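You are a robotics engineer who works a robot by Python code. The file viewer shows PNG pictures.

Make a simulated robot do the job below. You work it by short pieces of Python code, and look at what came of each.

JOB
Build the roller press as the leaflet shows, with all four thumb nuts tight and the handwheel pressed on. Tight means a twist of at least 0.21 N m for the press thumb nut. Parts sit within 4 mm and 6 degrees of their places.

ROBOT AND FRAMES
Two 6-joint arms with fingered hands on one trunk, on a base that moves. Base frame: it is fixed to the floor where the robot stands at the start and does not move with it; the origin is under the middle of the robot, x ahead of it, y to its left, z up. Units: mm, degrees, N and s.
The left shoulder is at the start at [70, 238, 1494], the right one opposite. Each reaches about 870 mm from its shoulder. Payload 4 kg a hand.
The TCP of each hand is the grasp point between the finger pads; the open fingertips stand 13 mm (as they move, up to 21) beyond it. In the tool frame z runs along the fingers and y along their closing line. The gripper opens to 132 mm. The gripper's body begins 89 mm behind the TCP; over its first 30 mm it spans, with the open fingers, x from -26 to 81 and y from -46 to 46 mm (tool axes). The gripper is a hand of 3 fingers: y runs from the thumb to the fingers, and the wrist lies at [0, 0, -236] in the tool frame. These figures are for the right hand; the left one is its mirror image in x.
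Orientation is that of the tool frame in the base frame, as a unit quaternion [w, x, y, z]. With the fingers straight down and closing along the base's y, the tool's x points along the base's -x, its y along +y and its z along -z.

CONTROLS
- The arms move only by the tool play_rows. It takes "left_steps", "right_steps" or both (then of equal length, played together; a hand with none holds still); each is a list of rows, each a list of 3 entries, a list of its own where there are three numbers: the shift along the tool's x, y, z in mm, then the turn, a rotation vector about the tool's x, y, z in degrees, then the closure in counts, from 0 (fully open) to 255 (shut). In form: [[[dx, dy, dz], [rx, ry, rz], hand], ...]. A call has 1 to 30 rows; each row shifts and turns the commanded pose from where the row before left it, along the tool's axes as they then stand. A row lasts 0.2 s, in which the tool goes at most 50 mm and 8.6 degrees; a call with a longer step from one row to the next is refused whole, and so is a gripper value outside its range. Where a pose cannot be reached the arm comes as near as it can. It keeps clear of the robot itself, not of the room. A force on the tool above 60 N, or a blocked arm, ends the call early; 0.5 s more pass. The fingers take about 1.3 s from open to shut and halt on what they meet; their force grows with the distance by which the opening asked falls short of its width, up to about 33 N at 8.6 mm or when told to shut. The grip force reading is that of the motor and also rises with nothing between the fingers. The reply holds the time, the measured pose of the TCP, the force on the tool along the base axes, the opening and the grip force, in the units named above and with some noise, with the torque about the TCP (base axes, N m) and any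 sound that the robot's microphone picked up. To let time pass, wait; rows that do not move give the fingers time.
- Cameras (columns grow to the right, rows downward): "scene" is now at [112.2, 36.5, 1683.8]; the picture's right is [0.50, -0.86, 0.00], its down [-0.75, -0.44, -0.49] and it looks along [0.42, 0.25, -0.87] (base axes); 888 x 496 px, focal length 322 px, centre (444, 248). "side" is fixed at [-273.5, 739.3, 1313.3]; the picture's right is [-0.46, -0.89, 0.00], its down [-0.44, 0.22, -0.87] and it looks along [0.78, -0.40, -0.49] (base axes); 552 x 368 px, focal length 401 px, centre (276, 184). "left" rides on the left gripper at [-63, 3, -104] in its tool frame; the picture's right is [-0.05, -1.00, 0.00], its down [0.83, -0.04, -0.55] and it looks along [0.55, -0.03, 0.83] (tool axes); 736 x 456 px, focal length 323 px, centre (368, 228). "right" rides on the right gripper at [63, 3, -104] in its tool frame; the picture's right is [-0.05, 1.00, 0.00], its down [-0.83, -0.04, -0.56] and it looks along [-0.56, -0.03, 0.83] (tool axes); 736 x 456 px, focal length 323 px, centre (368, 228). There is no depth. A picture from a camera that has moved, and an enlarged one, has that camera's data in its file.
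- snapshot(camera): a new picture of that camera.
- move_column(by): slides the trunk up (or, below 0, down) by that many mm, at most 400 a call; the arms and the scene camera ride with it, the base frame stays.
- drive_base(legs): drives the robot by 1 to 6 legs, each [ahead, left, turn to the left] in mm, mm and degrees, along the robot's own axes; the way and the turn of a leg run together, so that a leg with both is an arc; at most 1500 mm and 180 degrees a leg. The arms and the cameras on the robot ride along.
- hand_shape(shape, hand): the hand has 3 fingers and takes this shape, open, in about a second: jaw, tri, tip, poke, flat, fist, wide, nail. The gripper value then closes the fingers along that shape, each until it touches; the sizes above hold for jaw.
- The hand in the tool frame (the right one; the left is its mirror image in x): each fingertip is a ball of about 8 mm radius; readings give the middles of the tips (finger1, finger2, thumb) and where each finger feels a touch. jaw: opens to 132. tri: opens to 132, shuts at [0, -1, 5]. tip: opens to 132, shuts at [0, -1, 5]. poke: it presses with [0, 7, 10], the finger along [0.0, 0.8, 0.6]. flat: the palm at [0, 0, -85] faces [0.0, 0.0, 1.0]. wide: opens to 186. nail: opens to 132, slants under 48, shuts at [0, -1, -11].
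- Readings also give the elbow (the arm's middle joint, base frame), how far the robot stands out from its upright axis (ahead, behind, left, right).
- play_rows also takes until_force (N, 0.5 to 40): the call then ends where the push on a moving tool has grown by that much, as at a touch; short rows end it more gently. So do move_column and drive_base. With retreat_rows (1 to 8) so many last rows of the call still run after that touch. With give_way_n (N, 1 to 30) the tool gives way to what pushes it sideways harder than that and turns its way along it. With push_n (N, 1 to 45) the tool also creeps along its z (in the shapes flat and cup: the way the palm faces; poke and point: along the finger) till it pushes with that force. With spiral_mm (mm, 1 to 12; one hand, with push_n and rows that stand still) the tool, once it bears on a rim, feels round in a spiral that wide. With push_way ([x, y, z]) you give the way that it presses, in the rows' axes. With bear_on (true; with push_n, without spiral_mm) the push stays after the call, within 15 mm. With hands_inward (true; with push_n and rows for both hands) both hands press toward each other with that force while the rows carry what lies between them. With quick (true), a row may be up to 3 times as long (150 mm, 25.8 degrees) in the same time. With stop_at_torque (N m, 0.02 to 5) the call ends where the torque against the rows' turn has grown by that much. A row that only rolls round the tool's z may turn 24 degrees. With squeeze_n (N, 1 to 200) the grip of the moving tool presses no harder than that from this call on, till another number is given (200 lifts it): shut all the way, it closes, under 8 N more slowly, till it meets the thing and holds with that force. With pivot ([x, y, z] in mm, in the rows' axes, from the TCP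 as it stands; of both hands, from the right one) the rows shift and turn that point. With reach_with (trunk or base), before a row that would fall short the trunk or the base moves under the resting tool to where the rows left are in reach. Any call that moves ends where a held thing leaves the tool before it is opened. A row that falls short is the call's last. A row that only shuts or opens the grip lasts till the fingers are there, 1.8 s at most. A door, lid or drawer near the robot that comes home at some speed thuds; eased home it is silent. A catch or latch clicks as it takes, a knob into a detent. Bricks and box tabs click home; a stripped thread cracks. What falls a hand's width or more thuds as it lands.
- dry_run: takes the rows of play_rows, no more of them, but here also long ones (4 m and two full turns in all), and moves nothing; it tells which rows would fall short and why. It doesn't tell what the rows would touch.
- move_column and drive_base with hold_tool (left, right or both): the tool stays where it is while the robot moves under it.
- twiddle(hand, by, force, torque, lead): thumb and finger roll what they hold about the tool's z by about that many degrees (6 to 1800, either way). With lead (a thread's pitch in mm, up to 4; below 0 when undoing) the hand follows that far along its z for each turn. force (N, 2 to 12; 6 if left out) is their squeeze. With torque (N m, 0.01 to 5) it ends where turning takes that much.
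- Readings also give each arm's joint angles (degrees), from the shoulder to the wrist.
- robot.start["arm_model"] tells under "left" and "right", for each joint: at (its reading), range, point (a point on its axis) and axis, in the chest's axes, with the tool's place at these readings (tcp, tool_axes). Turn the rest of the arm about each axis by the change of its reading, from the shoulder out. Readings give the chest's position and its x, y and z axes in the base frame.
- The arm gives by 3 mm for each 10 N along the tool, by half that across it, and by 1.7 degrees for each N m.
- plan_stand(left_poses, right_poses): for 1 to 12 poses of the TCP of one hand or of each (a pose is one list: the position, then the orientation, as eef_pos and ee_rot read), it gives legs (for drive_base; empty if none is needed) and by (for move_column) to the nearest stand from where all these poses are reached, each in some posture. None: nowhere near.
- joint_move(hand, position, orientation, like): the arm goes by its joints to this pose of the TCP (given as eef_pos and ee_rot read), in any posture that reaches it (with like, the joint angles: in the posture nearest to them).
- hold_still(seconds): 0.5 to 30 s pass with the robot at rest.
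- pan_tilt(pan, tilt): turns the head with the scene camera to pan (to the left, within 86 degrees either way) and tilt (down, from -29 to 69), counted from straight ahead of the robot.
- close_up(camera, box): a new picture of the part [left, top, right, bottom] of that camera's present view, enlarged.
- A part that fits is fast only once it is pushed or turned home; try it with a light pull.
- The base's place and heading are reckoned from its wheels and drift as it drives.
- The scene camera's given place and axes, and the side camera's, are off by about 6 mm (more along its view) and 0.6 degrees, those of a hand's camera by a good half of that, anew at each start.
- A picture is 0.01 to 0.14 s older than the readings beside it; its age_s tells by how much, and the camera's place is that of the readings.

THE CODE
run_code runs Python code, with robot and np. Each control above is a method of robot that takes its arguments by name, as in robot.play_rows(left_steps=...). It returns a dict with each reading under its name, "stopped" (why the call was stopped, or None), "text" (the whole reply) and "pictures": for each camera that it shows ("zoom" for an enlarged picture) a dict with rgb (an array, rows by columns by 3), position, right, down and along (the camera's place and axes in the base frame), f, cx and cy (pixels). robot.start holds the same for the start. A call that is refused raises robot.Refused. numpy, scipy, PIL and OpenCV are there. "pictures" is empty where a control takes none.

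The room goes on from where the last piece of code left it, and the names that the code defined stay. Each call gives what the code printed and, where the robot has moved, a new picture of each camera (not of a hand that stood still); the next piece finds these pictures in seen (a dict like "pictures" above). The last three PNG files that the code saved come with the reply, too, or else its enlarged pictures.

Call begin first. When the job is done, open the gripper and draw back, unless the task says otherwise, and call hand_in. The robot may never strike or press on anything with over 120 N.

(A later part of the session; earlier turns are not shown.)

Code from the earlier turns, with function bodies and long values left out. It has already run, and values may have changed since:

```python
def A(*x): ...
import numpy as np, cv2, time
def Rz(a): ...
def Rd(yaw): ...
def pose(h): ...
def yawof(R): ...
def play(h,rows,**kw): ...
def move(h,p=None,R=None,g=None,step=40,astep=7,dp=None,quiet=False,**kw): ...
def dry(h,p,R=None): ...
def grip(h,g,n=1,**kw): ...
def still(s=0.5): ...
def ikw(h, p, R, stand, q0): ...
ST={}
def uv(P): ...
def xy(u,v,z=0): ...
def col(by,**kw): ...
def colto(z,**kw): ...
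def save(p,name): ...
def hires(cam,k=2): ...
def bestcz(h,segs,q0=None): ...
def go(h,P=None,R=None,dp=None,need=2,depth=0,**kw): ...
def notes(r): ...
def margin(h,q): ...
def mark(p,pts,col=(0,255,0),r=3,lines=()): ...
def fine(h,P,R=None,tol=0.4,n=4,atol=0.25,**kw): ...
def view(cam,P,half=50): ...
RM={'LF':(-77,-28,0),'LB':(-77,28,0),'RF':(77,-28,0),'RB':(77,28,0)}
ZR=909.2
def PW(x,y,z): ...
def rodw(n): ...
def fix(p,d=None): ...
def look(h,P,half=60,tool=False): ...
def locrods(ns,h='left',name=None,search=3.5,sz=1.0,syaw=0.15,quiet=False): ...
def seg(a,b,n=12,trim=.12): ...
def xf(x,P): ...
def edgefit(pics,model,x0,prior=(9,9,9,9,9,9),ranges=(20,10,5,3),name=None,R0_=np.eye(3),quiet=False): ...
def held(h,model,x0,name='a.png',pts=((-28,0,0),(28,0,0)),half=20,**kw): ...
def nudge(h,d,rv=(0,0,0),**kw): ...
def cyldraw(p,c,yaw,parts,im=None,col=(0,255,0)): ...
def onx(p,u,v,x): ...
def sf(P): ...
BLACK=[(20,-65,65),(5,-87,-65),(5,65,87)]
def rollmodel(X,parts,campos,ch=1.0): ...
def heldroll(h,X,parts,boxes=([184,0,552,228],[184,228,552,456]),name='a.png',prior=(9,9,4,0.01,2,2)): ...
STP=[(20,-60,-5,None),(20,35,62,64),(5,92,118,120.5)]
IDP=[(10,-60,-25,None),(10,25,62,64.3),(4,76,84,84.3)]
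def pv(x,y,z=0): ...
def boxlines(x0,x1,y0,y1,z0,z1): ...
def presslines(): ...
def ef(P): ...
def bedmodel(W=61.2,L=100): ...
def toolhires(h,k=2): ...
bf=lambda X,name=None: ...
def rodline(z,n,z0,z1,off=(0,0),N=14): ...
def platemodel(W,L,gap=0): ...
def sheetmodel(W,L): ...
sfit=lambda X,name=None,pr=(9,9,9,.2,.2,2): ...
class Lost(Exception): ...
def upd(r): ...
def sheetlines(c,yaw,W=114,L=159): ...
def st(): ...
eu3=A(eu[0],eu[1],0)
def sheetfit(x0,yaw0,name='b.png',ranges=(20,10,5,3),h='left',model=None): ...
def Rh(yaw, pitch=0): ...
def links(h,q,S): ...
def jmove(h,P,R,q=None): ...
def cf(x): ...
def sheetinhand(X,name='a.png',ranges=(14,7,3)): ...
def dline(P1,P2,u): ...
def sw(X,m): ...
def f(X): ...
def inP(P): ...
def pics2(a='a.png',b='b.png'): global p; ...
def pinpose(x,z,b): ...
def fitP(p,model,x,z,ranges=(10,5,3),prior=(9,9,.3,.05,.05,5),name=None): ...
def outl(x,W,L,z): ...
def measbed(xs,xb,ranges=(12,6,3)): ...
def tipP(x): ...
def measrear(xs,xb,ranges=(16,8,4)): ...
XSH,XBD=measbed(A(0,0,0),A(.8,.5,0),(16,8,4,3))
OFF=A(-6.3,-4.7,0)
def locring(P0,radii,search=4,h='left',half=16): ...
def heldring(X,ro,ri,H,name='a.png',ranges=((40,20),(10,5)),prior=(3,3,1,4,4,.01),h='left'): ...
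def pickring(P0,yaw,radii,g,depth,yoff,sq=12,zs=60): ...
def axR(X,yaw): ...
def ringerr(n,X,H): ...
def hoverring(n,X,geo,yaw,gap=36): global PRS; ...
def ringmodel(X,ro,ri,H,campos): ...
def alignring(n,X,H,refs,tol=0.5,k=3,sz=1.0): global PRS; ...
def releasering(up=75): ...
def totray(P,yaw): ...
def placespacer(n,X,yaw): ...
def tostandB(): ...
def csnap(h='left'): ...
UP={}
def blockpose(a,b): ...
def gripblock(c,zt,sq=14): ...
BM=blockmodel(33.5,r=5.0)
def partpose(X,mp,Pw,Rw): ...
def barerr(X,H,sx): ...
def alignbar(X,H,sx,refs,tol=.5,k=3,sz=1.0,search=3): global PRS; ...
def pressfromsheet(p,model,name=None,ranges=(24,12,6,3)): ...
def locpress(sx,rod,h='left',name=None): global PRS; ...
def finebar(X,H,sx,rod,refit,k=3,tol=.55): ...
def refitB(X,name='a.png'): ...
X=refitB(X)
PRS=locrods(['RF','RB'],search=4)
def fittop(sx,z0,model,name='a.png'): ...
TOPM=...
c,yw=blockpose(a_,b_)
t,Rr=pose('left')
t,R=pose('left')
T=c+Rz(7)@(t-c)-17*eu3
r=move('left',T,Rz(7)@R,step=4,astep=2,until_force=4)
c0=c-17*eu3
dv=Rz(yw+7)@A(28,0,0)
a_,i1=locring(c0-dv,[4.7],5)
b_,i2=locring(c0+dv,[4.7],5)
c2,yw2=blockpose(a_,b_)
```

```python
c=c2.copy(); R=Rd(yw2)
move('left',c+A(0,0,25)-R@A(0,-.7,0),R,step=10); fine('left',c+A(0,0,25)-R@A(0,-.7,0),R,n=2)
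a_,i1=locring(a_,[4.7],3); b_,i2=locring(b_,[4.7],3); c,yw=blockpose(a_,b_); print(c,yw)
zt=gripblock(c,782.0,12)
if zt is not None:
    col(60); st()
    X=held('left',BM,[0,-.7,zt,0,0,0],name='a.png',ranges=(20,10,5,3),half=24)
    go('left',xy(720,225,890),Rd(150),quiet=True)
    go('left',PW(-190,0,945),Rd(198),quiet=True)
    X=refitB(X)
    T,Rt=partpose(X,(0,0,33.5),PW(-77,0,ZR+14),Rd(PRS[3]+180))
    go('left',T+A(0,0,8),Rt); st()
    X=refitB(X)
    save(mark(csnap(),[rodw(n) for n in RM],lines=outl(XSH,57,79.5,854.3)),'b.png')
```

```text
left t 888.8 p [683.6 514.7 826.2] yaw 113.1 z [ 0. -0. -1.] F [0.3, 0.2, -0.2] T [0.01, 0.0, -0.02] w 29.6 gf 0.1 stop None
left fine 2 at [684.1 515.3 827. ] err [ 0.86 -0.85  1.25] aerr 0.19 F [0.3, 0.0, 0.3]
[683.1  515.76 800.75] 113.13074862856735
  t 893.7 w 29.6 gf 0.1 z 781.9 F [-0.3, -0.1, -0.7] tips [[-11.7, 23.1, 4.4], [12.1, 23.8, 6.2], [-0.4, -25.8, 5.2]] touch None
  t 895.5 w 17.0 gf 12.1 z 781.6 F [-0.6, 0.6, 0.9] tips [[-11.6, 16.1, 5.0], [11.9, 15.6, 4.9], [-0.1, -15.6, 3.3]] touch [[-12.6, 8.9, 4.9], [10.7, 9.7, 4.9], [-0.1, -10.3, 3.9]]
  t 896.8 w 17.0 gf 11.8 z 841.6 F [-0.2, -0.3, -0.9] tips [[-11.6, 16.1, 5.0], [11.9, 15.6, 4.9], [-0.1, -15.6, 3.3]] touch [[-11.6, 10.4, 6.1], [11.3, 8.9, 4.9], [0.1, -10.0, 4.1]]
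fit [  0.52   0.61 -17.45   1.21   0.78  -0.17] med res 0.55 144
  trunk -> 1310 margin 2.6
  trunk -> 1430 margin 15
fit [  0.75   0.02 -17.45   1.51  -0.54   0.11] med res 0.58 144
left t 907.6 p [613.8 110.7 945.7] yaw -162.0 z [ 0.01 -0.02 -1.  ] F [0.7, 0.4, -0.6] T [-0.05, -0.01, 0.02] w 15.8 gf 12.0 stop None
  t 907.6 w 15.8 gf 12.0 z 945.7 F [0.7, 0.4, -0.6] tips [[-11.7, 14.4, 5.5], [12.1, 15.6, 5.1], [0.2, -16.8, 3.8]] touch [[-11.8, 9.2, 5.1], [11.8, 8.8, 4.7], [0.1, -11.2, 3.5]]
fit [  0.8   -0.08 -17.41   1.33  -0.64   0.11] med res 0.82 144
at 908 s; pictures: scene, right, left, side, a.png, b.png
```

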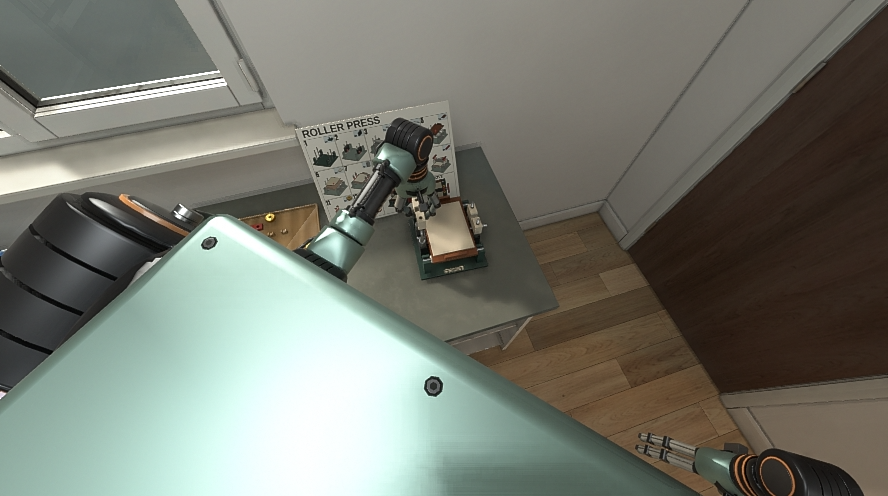

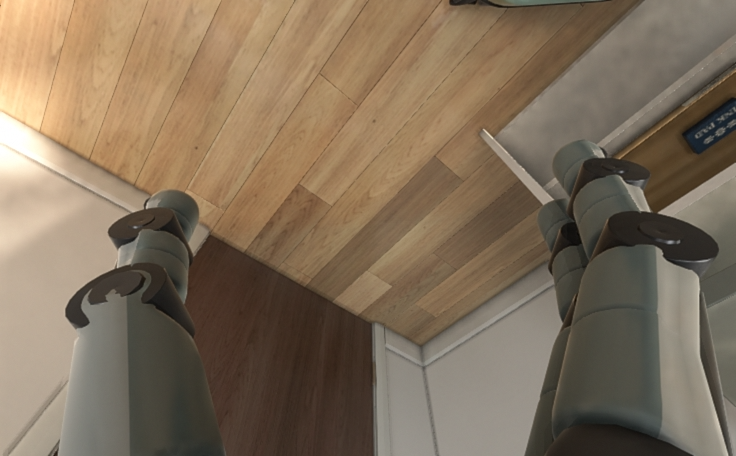

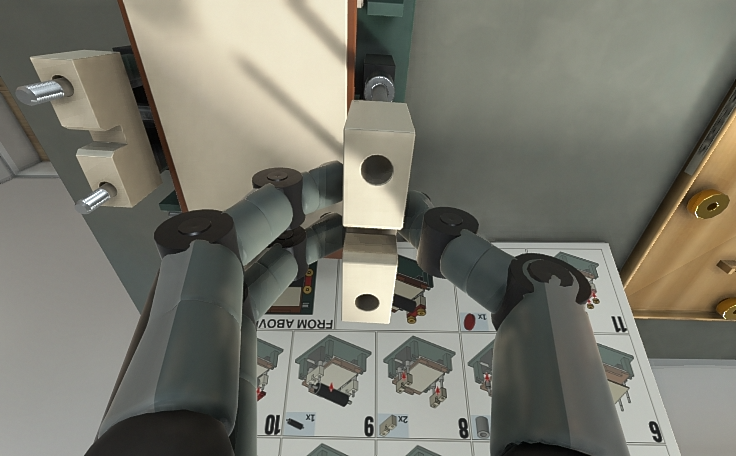

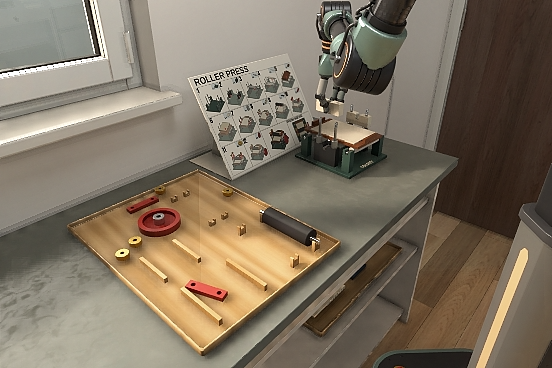

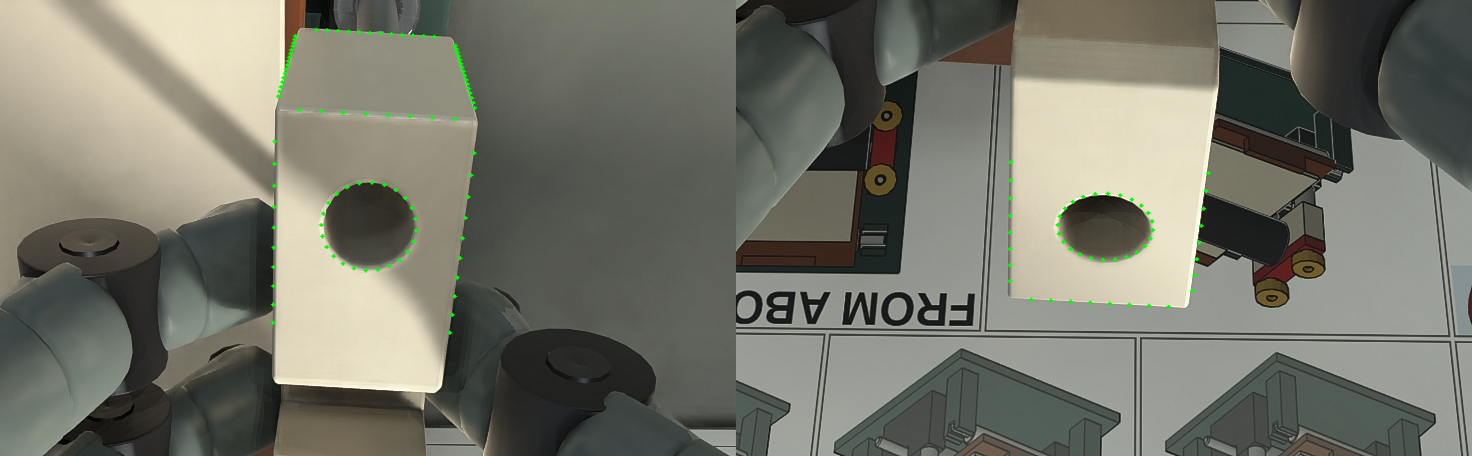

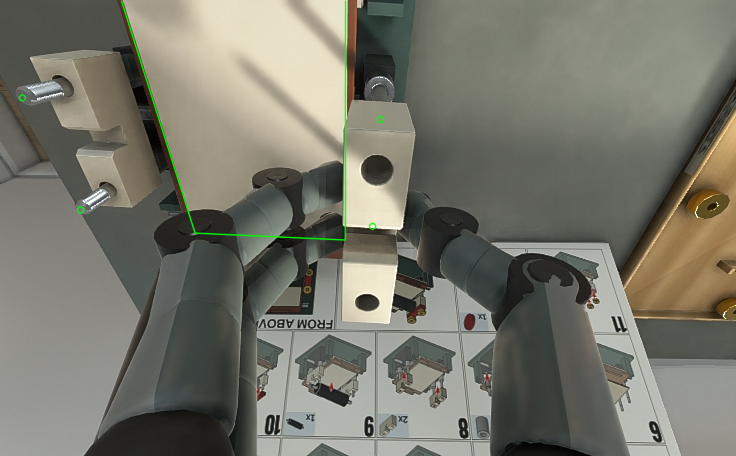

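```python
def locpress(sx,rod,h='left',name=None,far=45):
    global PRS
    s=np.sign(sx)
    mdl=[seg((57*s,-70,0),(57*s,-25,0),12,0),seg((-57*s,-70,0),(-57*s,far,0),30,0)]
    p=fix(hires(h,2))
    X_=edgefit([p],mdl,np.r_[PW(XSH[0],XSH[1],854.33),0,0,0],prior=(9,9,3,.01,.01,1),R0_=Rz(PRS[3]-90+XSH[2]),ranges=(12,6,3),name=name,quiet=True)
    yaw=PRS[3]+X_[5]; c_=X_[:3]-Rz(yaw-90)@A(XSH[0],XSH[1],0); Ps=A(c_[0],c_[1],c_[2]+ZR-854.33,yaw)
    d=Rz(PRS[3]-90).T@(Ps[:3]-PRS[:3]); Ps[:3]-=pv(0,d[1],0); PRS=Ps.copy()
    P2=locrods([rod],search=3,sz=.1,syaw=.05,name='c.png',quiet=True); d=Rz(PRS[3]-90).T@(P2[:3]-PRS[:3])
    PRS[:3]+=pv(d[0]/2,d[1],0); print('  press',PRS,'rod-sheet',d.round(2))
PRS=locrods(['RF','RB'],search=4); e,rv=barerr(X,33.5,-77)
col(e[2]+5,until_force=3)
X,e,rv=finebar(X,33.5,-77,'RB',refitB,tol=.45); st()
if np.hypot(e[0],e[1])<.9 and np.abs(rv).max()<1.5:
    r=col(867-inP(pose('left')[0])[2],until_force=3); st()
    X=refitB(X); t,R=pose('left'); print('top',inP(t+R@X[:3]))
```

```text
press [636.84  39.62 909.06  17.52] shift [-0.12  0.24 -0.18 -0.19] res [-0.6  0.3  0.8 -0.3 -0.2 -1.3]
  err [ -0.52   1.69 -20.55] rot [-0.05 -0.16 -0.31]
  press [635.83  40.08 908.41  17.68] rod-sheet [ 0.03 -0.82  0.  ]
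fit [  0.83  -0.07 -17.37   1.45  -0.62   0.11] med res 0.55 144
  err [-0.86  1.12 -5.36] rot [-0.16 -0.18 -0.26]
  press [636.5   41.41 908.98  17.69] rod-sheet [0.09 1.04 0.  ]
fit [  0.81  -0.05 -17.41   1.56  -0.65   0.08] med res 0.56 144
  err [-0.45  0.71 -4.53] rot [-0.25 -0.25 -0.29]
  press [635.38  40.82 908.94  17.66] rod-sheet [ 0.06 -1.24  0.  ]
fit [  0.66  -0.29 -17.42   1.14  -0.17  -0.15] med res 0.52 144
  err [ 1.16 -0.3  -4.08] rot [-0.01  0.34 -0.55]
  press [635.94  40.24 909.52  17.7 ] rod-sheet [0.08 0.36 0.  ]
fit [  0.64  -0.37 -17.44   1.09  -0.13  -0.19] med res 0.46 144
  err [-1.43 -0.88 -4.41] rot [-0.09  0.38 -0.1 ]
  t 911.6 w 15.9 gf 11.8 z 930.0 F [0.0, -0.4, -0.6] tips [[-11.7, 14.4, 5.5], [12.1, 15.6, 5.1], [-0.4, -17.3, 4.1]] touch [[-11.9, 9.3, 5.2], [12.1, 10.0, 4.8], [0.5, -11.2, 4.2]]
at 912 s; pictures: scene, right, left, side, c.png, a.png
```

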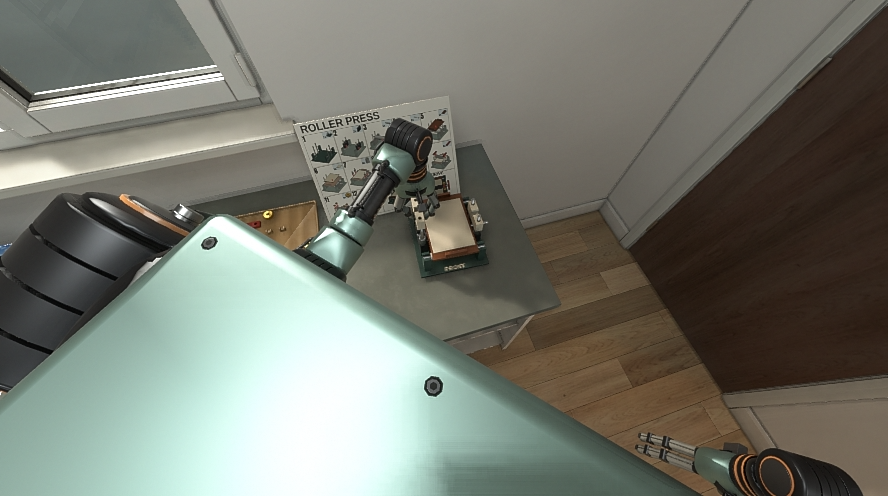

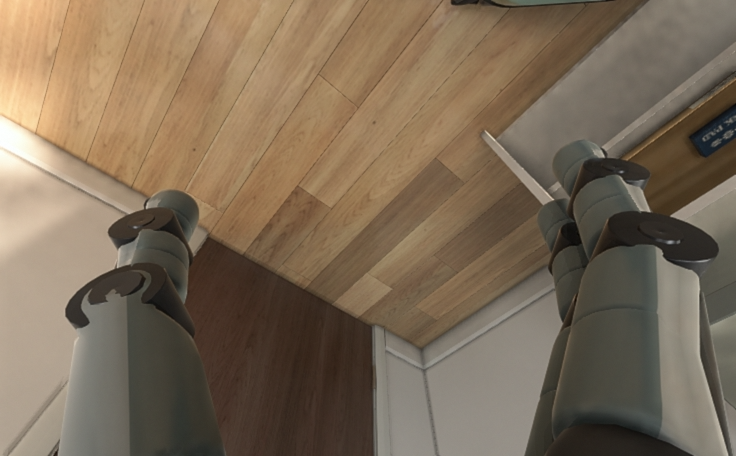

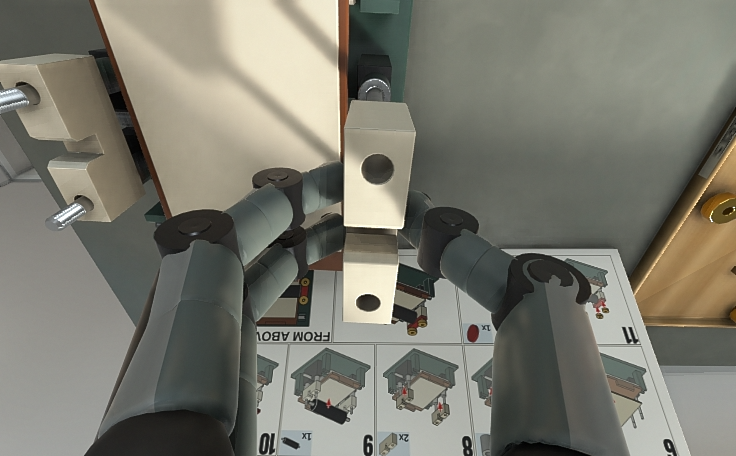

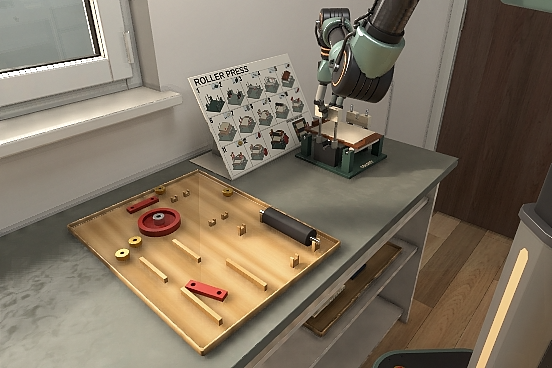

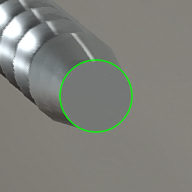

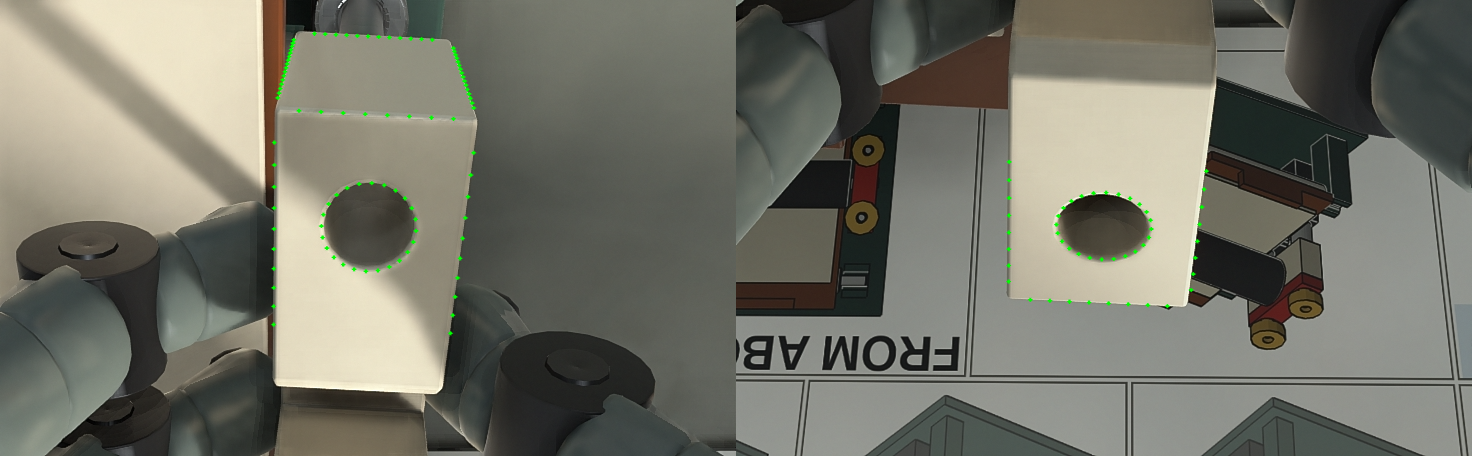

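```python
def finebar(X,H,sx,rod,refit,k=5,tol=.6,gain=.65,rtol=1.0):
    for i in range(k+1):
        locpress(sx,rod); X=refit(X); e,rv=barerr(X,H,sx)
        if (np.hypot(e[0],e[1])<tol and np.abs(rv).max()<rtol) or i==k: return X,e,rv
        if np.abs(rv).max()<rtol: rv=rv*0
        t,R=pose('left'); d=e*(gain if np.hypot(e[0],e[1])<2.5 else .9)-np.cross(np.radians(rv),R@xf(X,A(0,0,H))); d[2]=0
        nudge('left',d,rv)
X,e,rv=finebar(X,33.5,-77,'RB',refitB); st()
if np.hypot(e[0],e[1])<.9 and np.abs(rv).max()<1.5:
    r=col(867-inP(pose('left')[0])[2],until_force=3); st()
    X=refitB(X); t,R=pose('left'); print('top',inP(t+R@X[:3]))
```

```text
press [635.9   40.25 909.57  17.69] rod-sheet [ 0.02 -0.03  0.  ]
fit [  0.62  -0.37 -17.44   1.07  -0.13  -0.19] med res 0.50 144
  err [-1.45 -0.85 -4.37] rot [-0.07  0.39 -0.11]
  press [635.82  40.41 909.2   17.75] rod-sheet [ 0.01 -0.03  0.  ]
fit [  0.61  -0.37 -17.46   1.04  -0.14  -0.18] med res 0.54 144
  err [-0.8  -0.49 -4.36] rot [-0.04  0.39 -0.04]
  press [636.52  40.35 909.26  17.7 ] rod-sheet [0.   0.66 0.  ]
fit [  0.62  -0.37 -17.45   1.05  -0.11  -0.18] med res 0.54 144
  err [ 0.05 -0.54 -4.29] rot [-0.05  0.41 -0.09]
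  t 912.4 w 15.9 gf 12.3 z 929.6 F [0.2, -0.1, -0.5] tips [[-11.7, 14.4, 5.5], [12.1, 15.6, 5.1], [-0.4, -17.3, 4.1]] touch [[-12.1, 8.7, 4.4], [11.9, 9.4, 5.2], [-0.6, -10.7, 3.6]]
  >> stopped: the force on the tool changed by as much as was asked; the commanded pose is now the measured one
  t 914.8 w 16.3 gf 12.2 z 906.7 F [0.4, -1.0, -0.5] tips [[-11.7, 14.4, 5.5], [12.1, 15.6, 5.1], [-0.4, -17.3, 4.1]] touch [[-12.5, 9.2, 4.3], [10.6, 8.7, 5.1], [-0.5, -11.0, 4.2]]
fit [  0.63  -0.73 -17.64   0.25  -0.06  -0.35] med res 0.57 144
top [-77.54  -0.83 924.27]
at 915 s; pictures: scene, right, left, side, c.png, a.png
```

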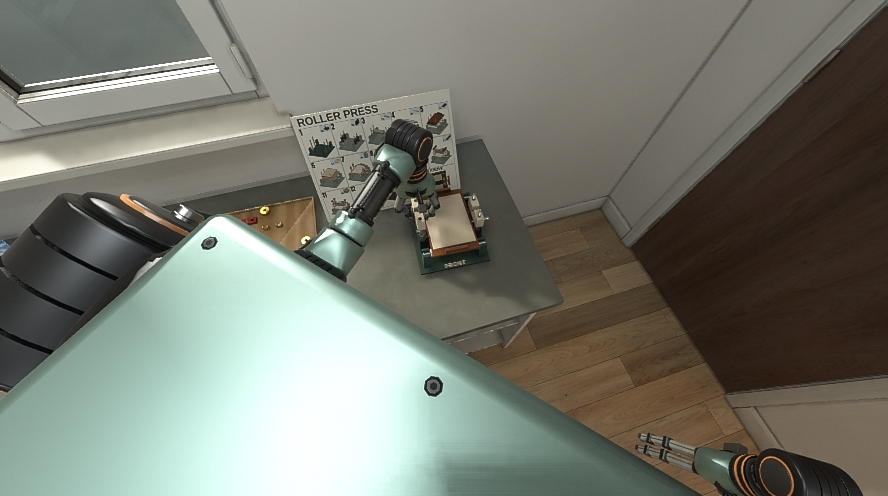

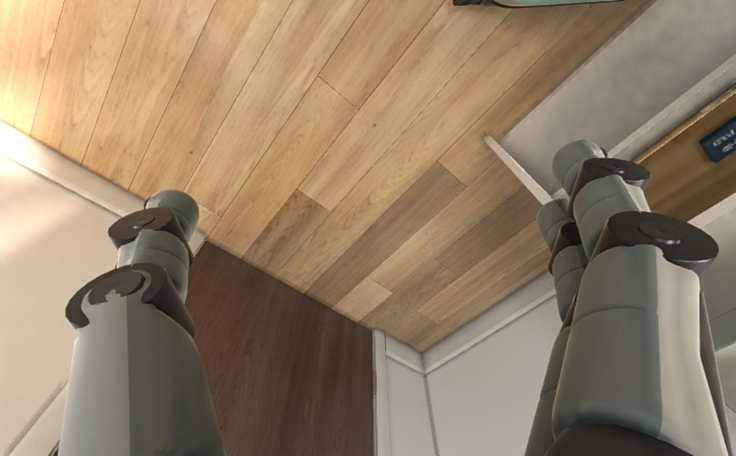

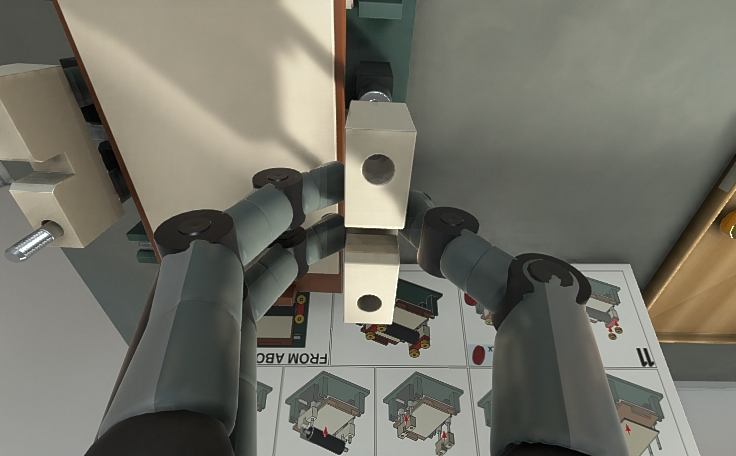

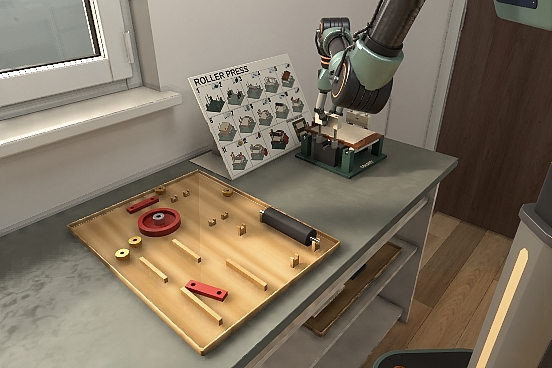

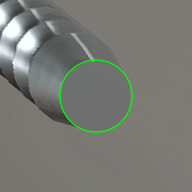

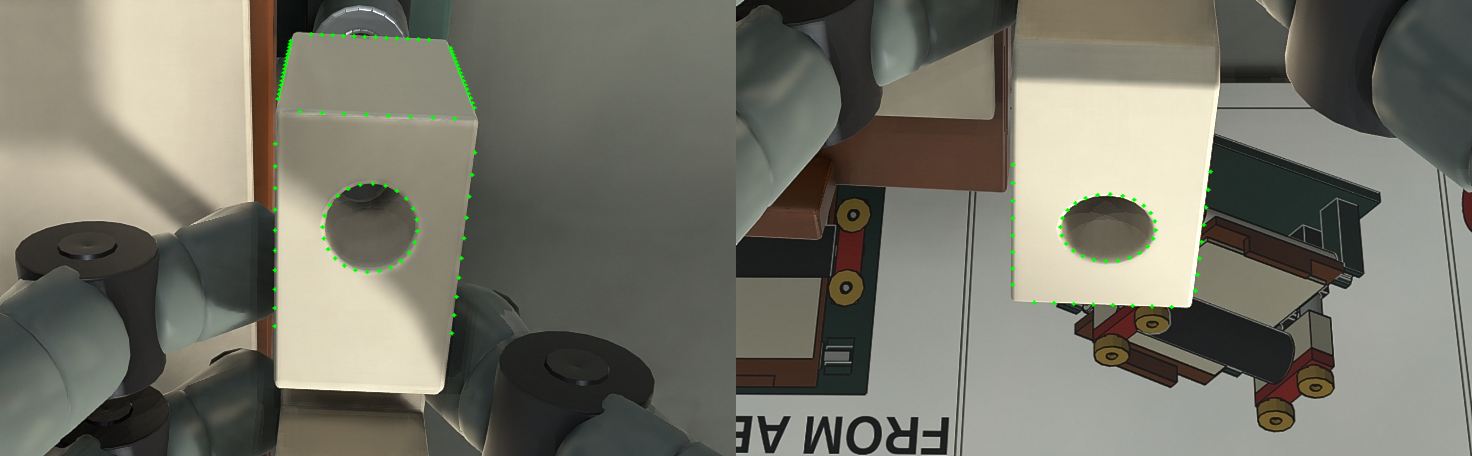

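```python
locpress(-77,'RB',far=30); X=refitB(X); e,rv=barerr(X,33.5,-77)
d=e.copy(); d[2]=0.5
nudge('left',d); st()
locpress(-77,'RB',far=30); X=refitB(X); e,rv=barerr(X,33.5,-77)
r=col(867-inP(pose('left')[0])[2],until_force=3); st(); print(inP(pose('left')[0]))
X=refitB(X); t,R=pose('left'); print('top',inP(t+R@X[:3]))
```

```text
press [635.97  40.21 908.    17.77] rod-sheet [ 0.08 -0.57  0.  ]
fit [  0.63  -0.71 -17.65   0.36  -0.07  -0.35] med res 0.51 144
  err [-0.02 -0.07 17.17] rot [ 0.61  0.55 -0.18]
  t 915.2 w 16.3 gf 11.8 z 906.8 F [0.9, 0.1, -0.6] tips [[-11.7, 14.4, 5.5], [12.1, 15.6, 5.1], [-0.4, -17.3, 4.1]] touch [[-11.5, 9.0, 4.8], [11.0, 8.7, 5.1], [0.4, -11.7, 4.5]]
  press [635.87  39.94 907.92  17.7 ] rod-sheet [ 0.18 -0.18  0.  ]
fit [  0.57  -0.7  -17.57   0.36   0.22  -0.35] med res 0.55 144
  err [ 0.04 -0.03 17.06] rot [ 0.51  0.93 -0.26]
  >> stopped: the force on the tool changed by as much as was asked; the commanded pose is now the measured one
  t 918.6 w 16.3 gf 12.0 z 869.2 F [2.9, -0.1, 0.7] tips [[-11.7, 14.4, 5.5], [12.1, 15.6, 5.1], [-0.4, -17.3, 4.1]] touch [[-11.8, 9.2, 5.3], [11.0, 8.6, 5.3], [-0.1, -11.1, 4.1]]
[-76.22  -0.84 870.48]
fit [  0.91  -0.29 -17.72   1.12  -0.59  -0.24] med res 0.51 144
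top [-76.86  -0.09 888.2 ]
at 919 s; pictures: scene, right, left, side, c.png, a.png
```

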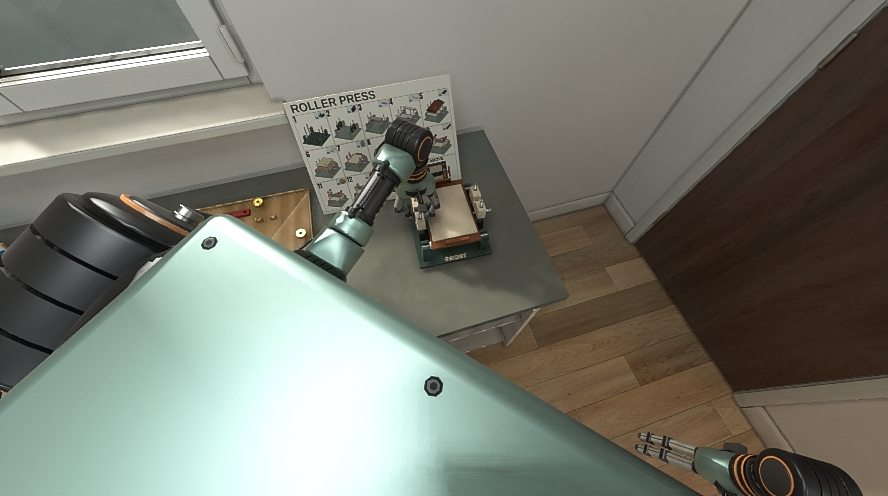

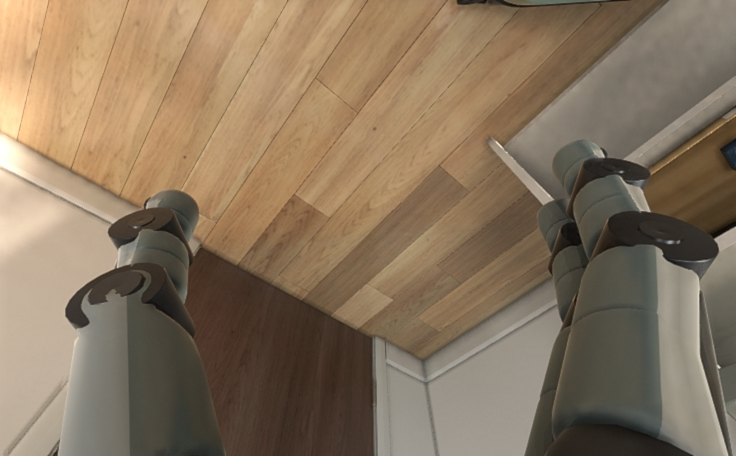

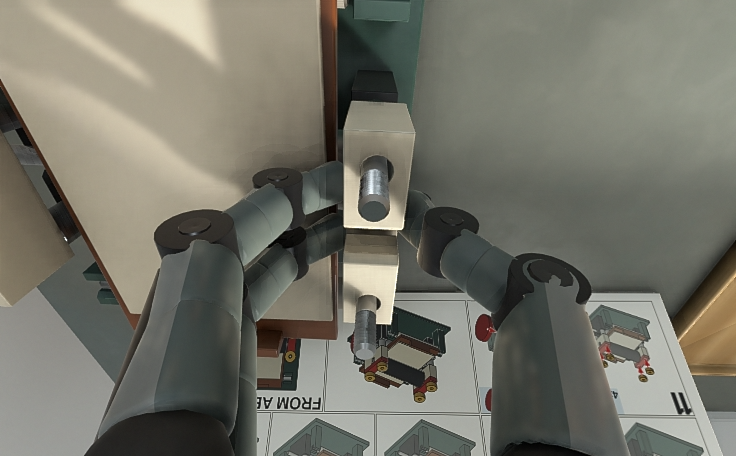

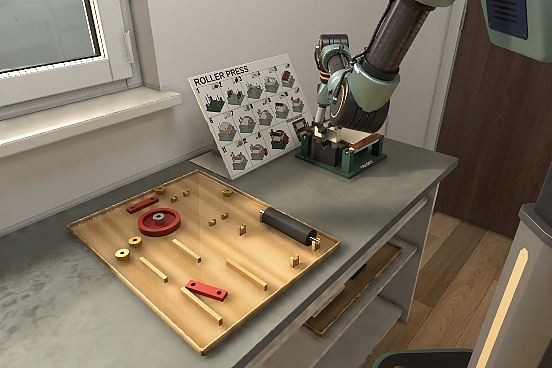

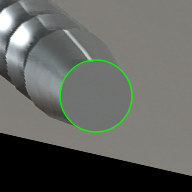

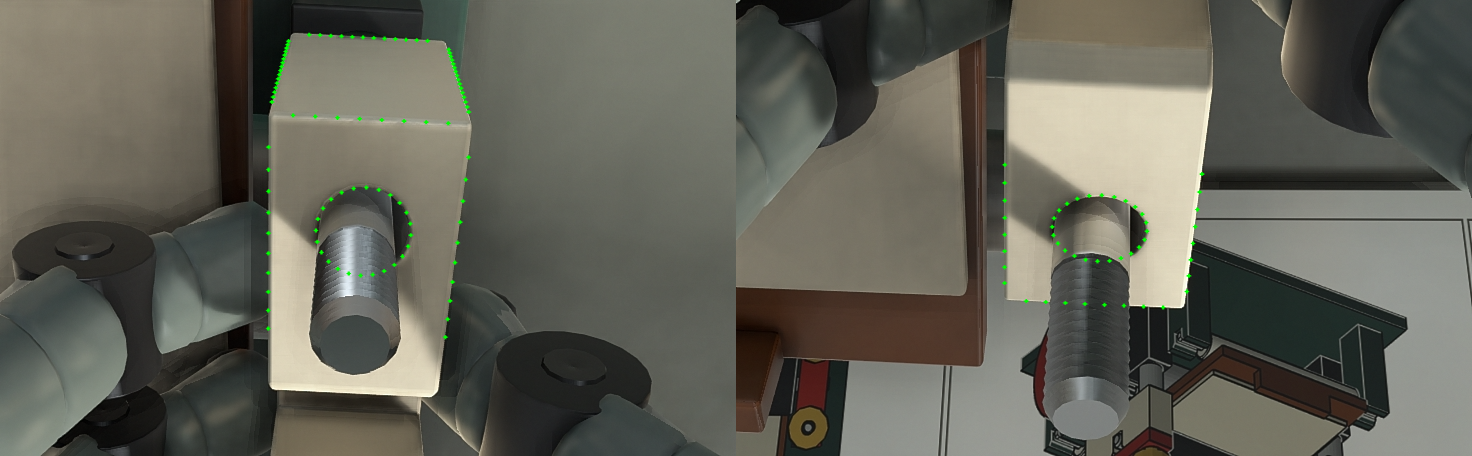

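```python
grip('left',188); col(75,until_force=6)
PRS=locrods(['LF','LB'],search=4); _=fittop(-77,887,TOPM)
grip('left',0)
go('left',PW(0,-55,985),Rd(PRS[3]+180))
PRS=locrods(['LF','LB','RF','RB'],search=3.5,syaw=0.5)
XSH2,XBD2=measbed(XSH,XBD,(8,4,3))
print(BLACK,STP if 'STP' in globals() else None,IDP)
```

```text
left t 919.8 p [611.9 113.  869.1] yaw -162.4 z [ 0.01 -0.02 -1.  ] F [0.2, 0.4, 0.1] T [0.02, -0.02, -0.02] w 33.8 gf 0.1 stop None
press [635.85  40.04 908.64  17.72] shift [-0.02  0.1   0.72  0.02] res [ 0.1  0.1 -0.1 -0.2  0.7  0.1]
top [-77.72  -0.19 886.38] [-0.09  0.26  0.  ]
left t 926.4 p [611.2 112.9 942.8] yaw -162.4 z [ 0.01 -0.02 -1.  ] F [-1.2, 0.0, 0.3] T [-0.02, 0.01, 0.0] w 131.3 gf 0.1 stop None
left t 927.6 p [581.8  23.6 986.8] yaw -162.4 z [ 0.  0. -1.] F [0.0, -0.3, -0.2] T [0.01, -0.01, 0.01] w 131.3 gf 0.0 stop None
press [636.5   41.09 908.29  17.73] shift [ 0.65  1.05 -0.35  0.01] res [ 0.  -0.1  0.   0.2 -0.1  0.1  0.  -0.1 -0.4  0. ]
sheet [-0.74 -0.22  0.71] 854.3677793866399 bed [ 0.89  0.65 -0.24] 850.1206820290652
[(20, -65, 65), (5, -87, -65), (5, 65, 87)] [(20, -60, -5, None), (20, 35, 62, 64), (5, 92, 118, 120.5)] [(10, -60, -25, None), (10, 25, 62, 64.3), (4, 76, 84, 84.3)]
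at 928 s; pictures: scene, right, left, side, a.png, b.png
```

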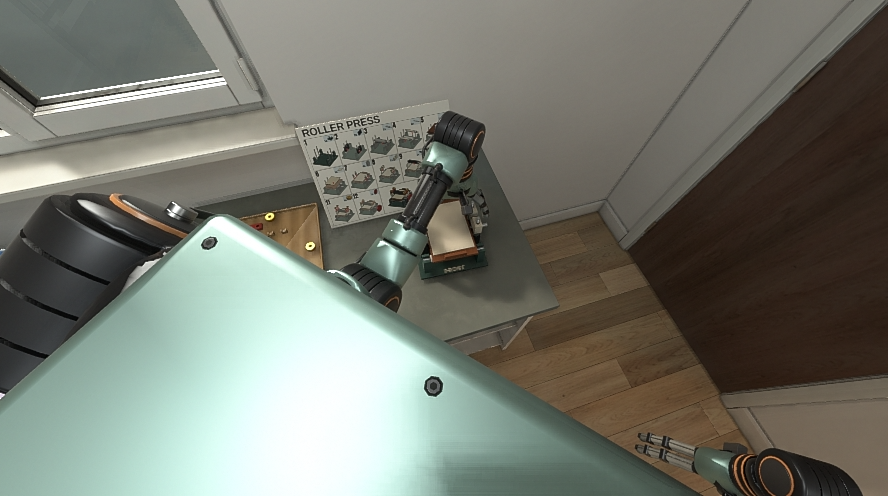

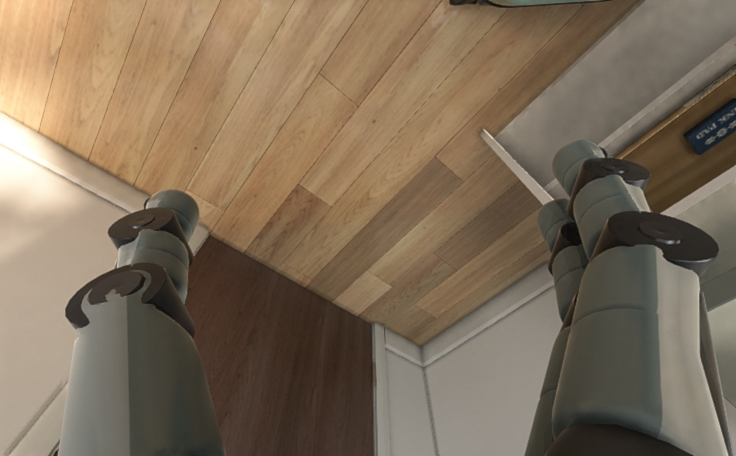

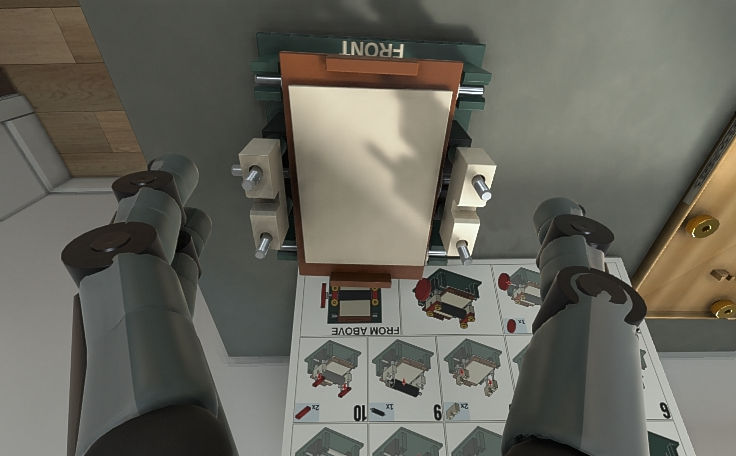

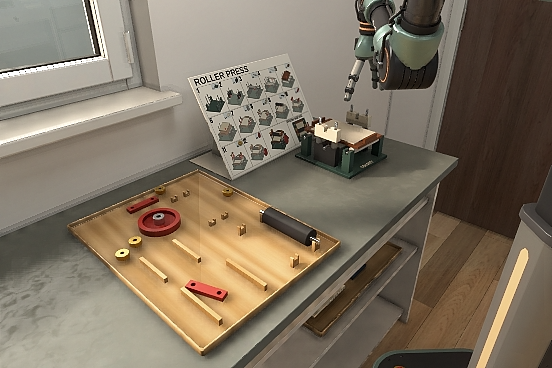

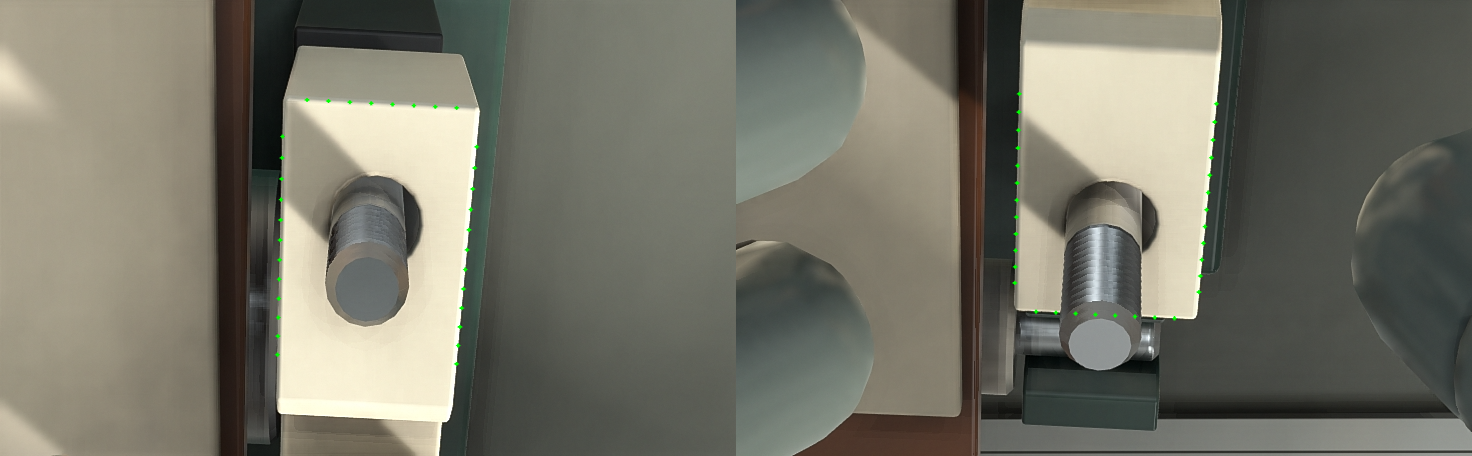

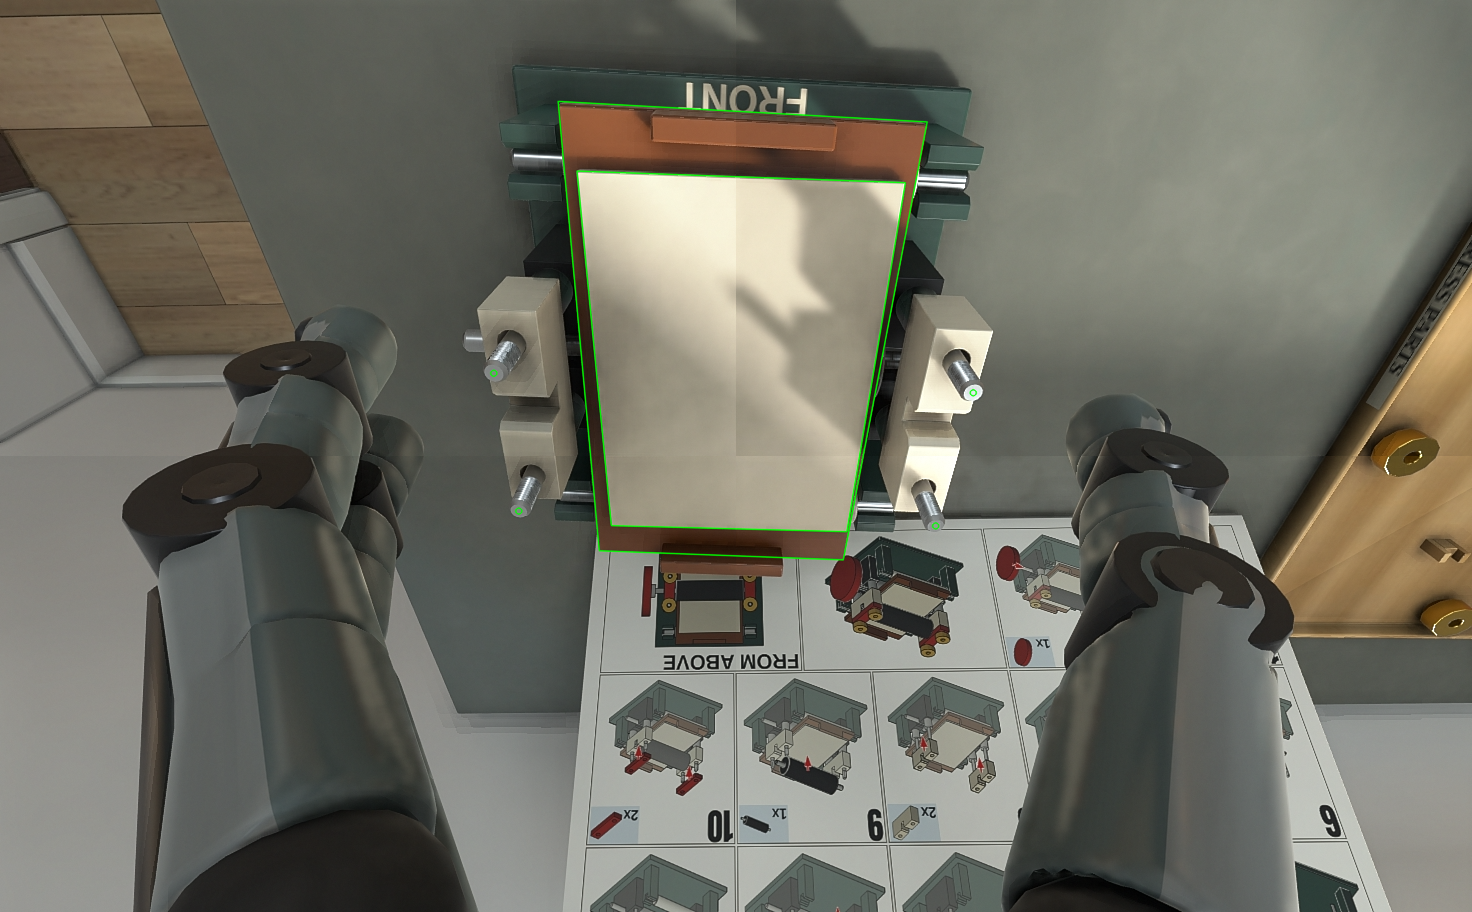

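```python
BC=A(364.2,386.2,789.2)+OFF
def reachm(P,R,S3,q0=[10,20,0,80,20,-90,-60],czs=np.arange(1490,1249,-40)):
    out=[]
    for cz in czs:
        q,e=ikw('left',P,R,(*S3,cz),q0); out.append(margin('left',q) if e<1 else -99)
    i=int(np.argmax(out)); return round(out[i]),int(czs[i])
for S3 in((33,38,-25),(-20,60,-15),(-40,100,-10),(-8,158,-5),(-60,60,-10),(0,0,-5),(-30,30,-5)):
    print(S3,uv(A(S3[0],S3[1],0)).round(0)[:2],reachm(BC+A(0,0,2),Rd(200),S3),reachm(BC+A(0,0,70),Rd(200),S3),reachm(PW(0,0,877),Rd(108),S3,[30,10,0,60,10,-90,-130]),reachm(PW(0,0,950),Rd(108),S3,[30,10,0,60,10,-90,-130]))
```

```text
(33, 38, -25) [45. 23.] (30, 1490) (19, 1490) (12, 1370) (12, 1450)
(-20, 60, -15) [ 3. 63.] (41, 1410) (41, 1450) (8, 1370) (7, 1410)
(-40, 100, -10) [ -1. 108.] (29, 1370) (30, 1450) (-99, 1490) (0, 1250)
(-8, 158, -5) [ 50. 150.] (13, 1330) (13, 1410) (-99, 1490) (-99, 1490)
(-60, 60, -10) [-34.  78.] (33, 1410) (33, 1450) (-99, 1490) (-7, 1250)
(0, 0, -5) [0. 0.] (39, 1410) (37, 1490) (4, 1370) (2, 1410)
(-30, 30, -5) [-17.  39.] (33, 1410) (32, 1450) (5, 1250) (5, 1330)
at 928 s; pictures: none, as the robot has not moved
```

```python
go('left',PW(-220,-30,950),Rd(200),quiet=True)
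colto(1490,hold_tool='left')
print(dry('left',BC+A(0,0,90),Rd(200)))
go('left',BC+A(0,0,90),Rd(200),g=130)
print(ST['left_joint angles'])
p=fix(hires('left',2)); save(cyldraw(p,BC,20.15,BLACK),'a.png')
```

```text
every row is in reach
left fingertips at the last pose, as now bent (base frame): [[372.0, 308.0, 874.0], [395.0, 316.0, 874.0], [332.0, 453.0, 875.0]]
left t 933.4 p [358.3 381.8 877.8] yaw -160.0 z [ 0.  0. -1.] F [0.4, 0.7, -0.2] T [0.0, 0.0, 0.01] w 64.7 gf 0.0 stop None
[-53.3, 52.1, 0.0, 104.5, 40.0, -46.9, -28.4]
at 933 s; pictures: scene, right, left, side, a.png
```

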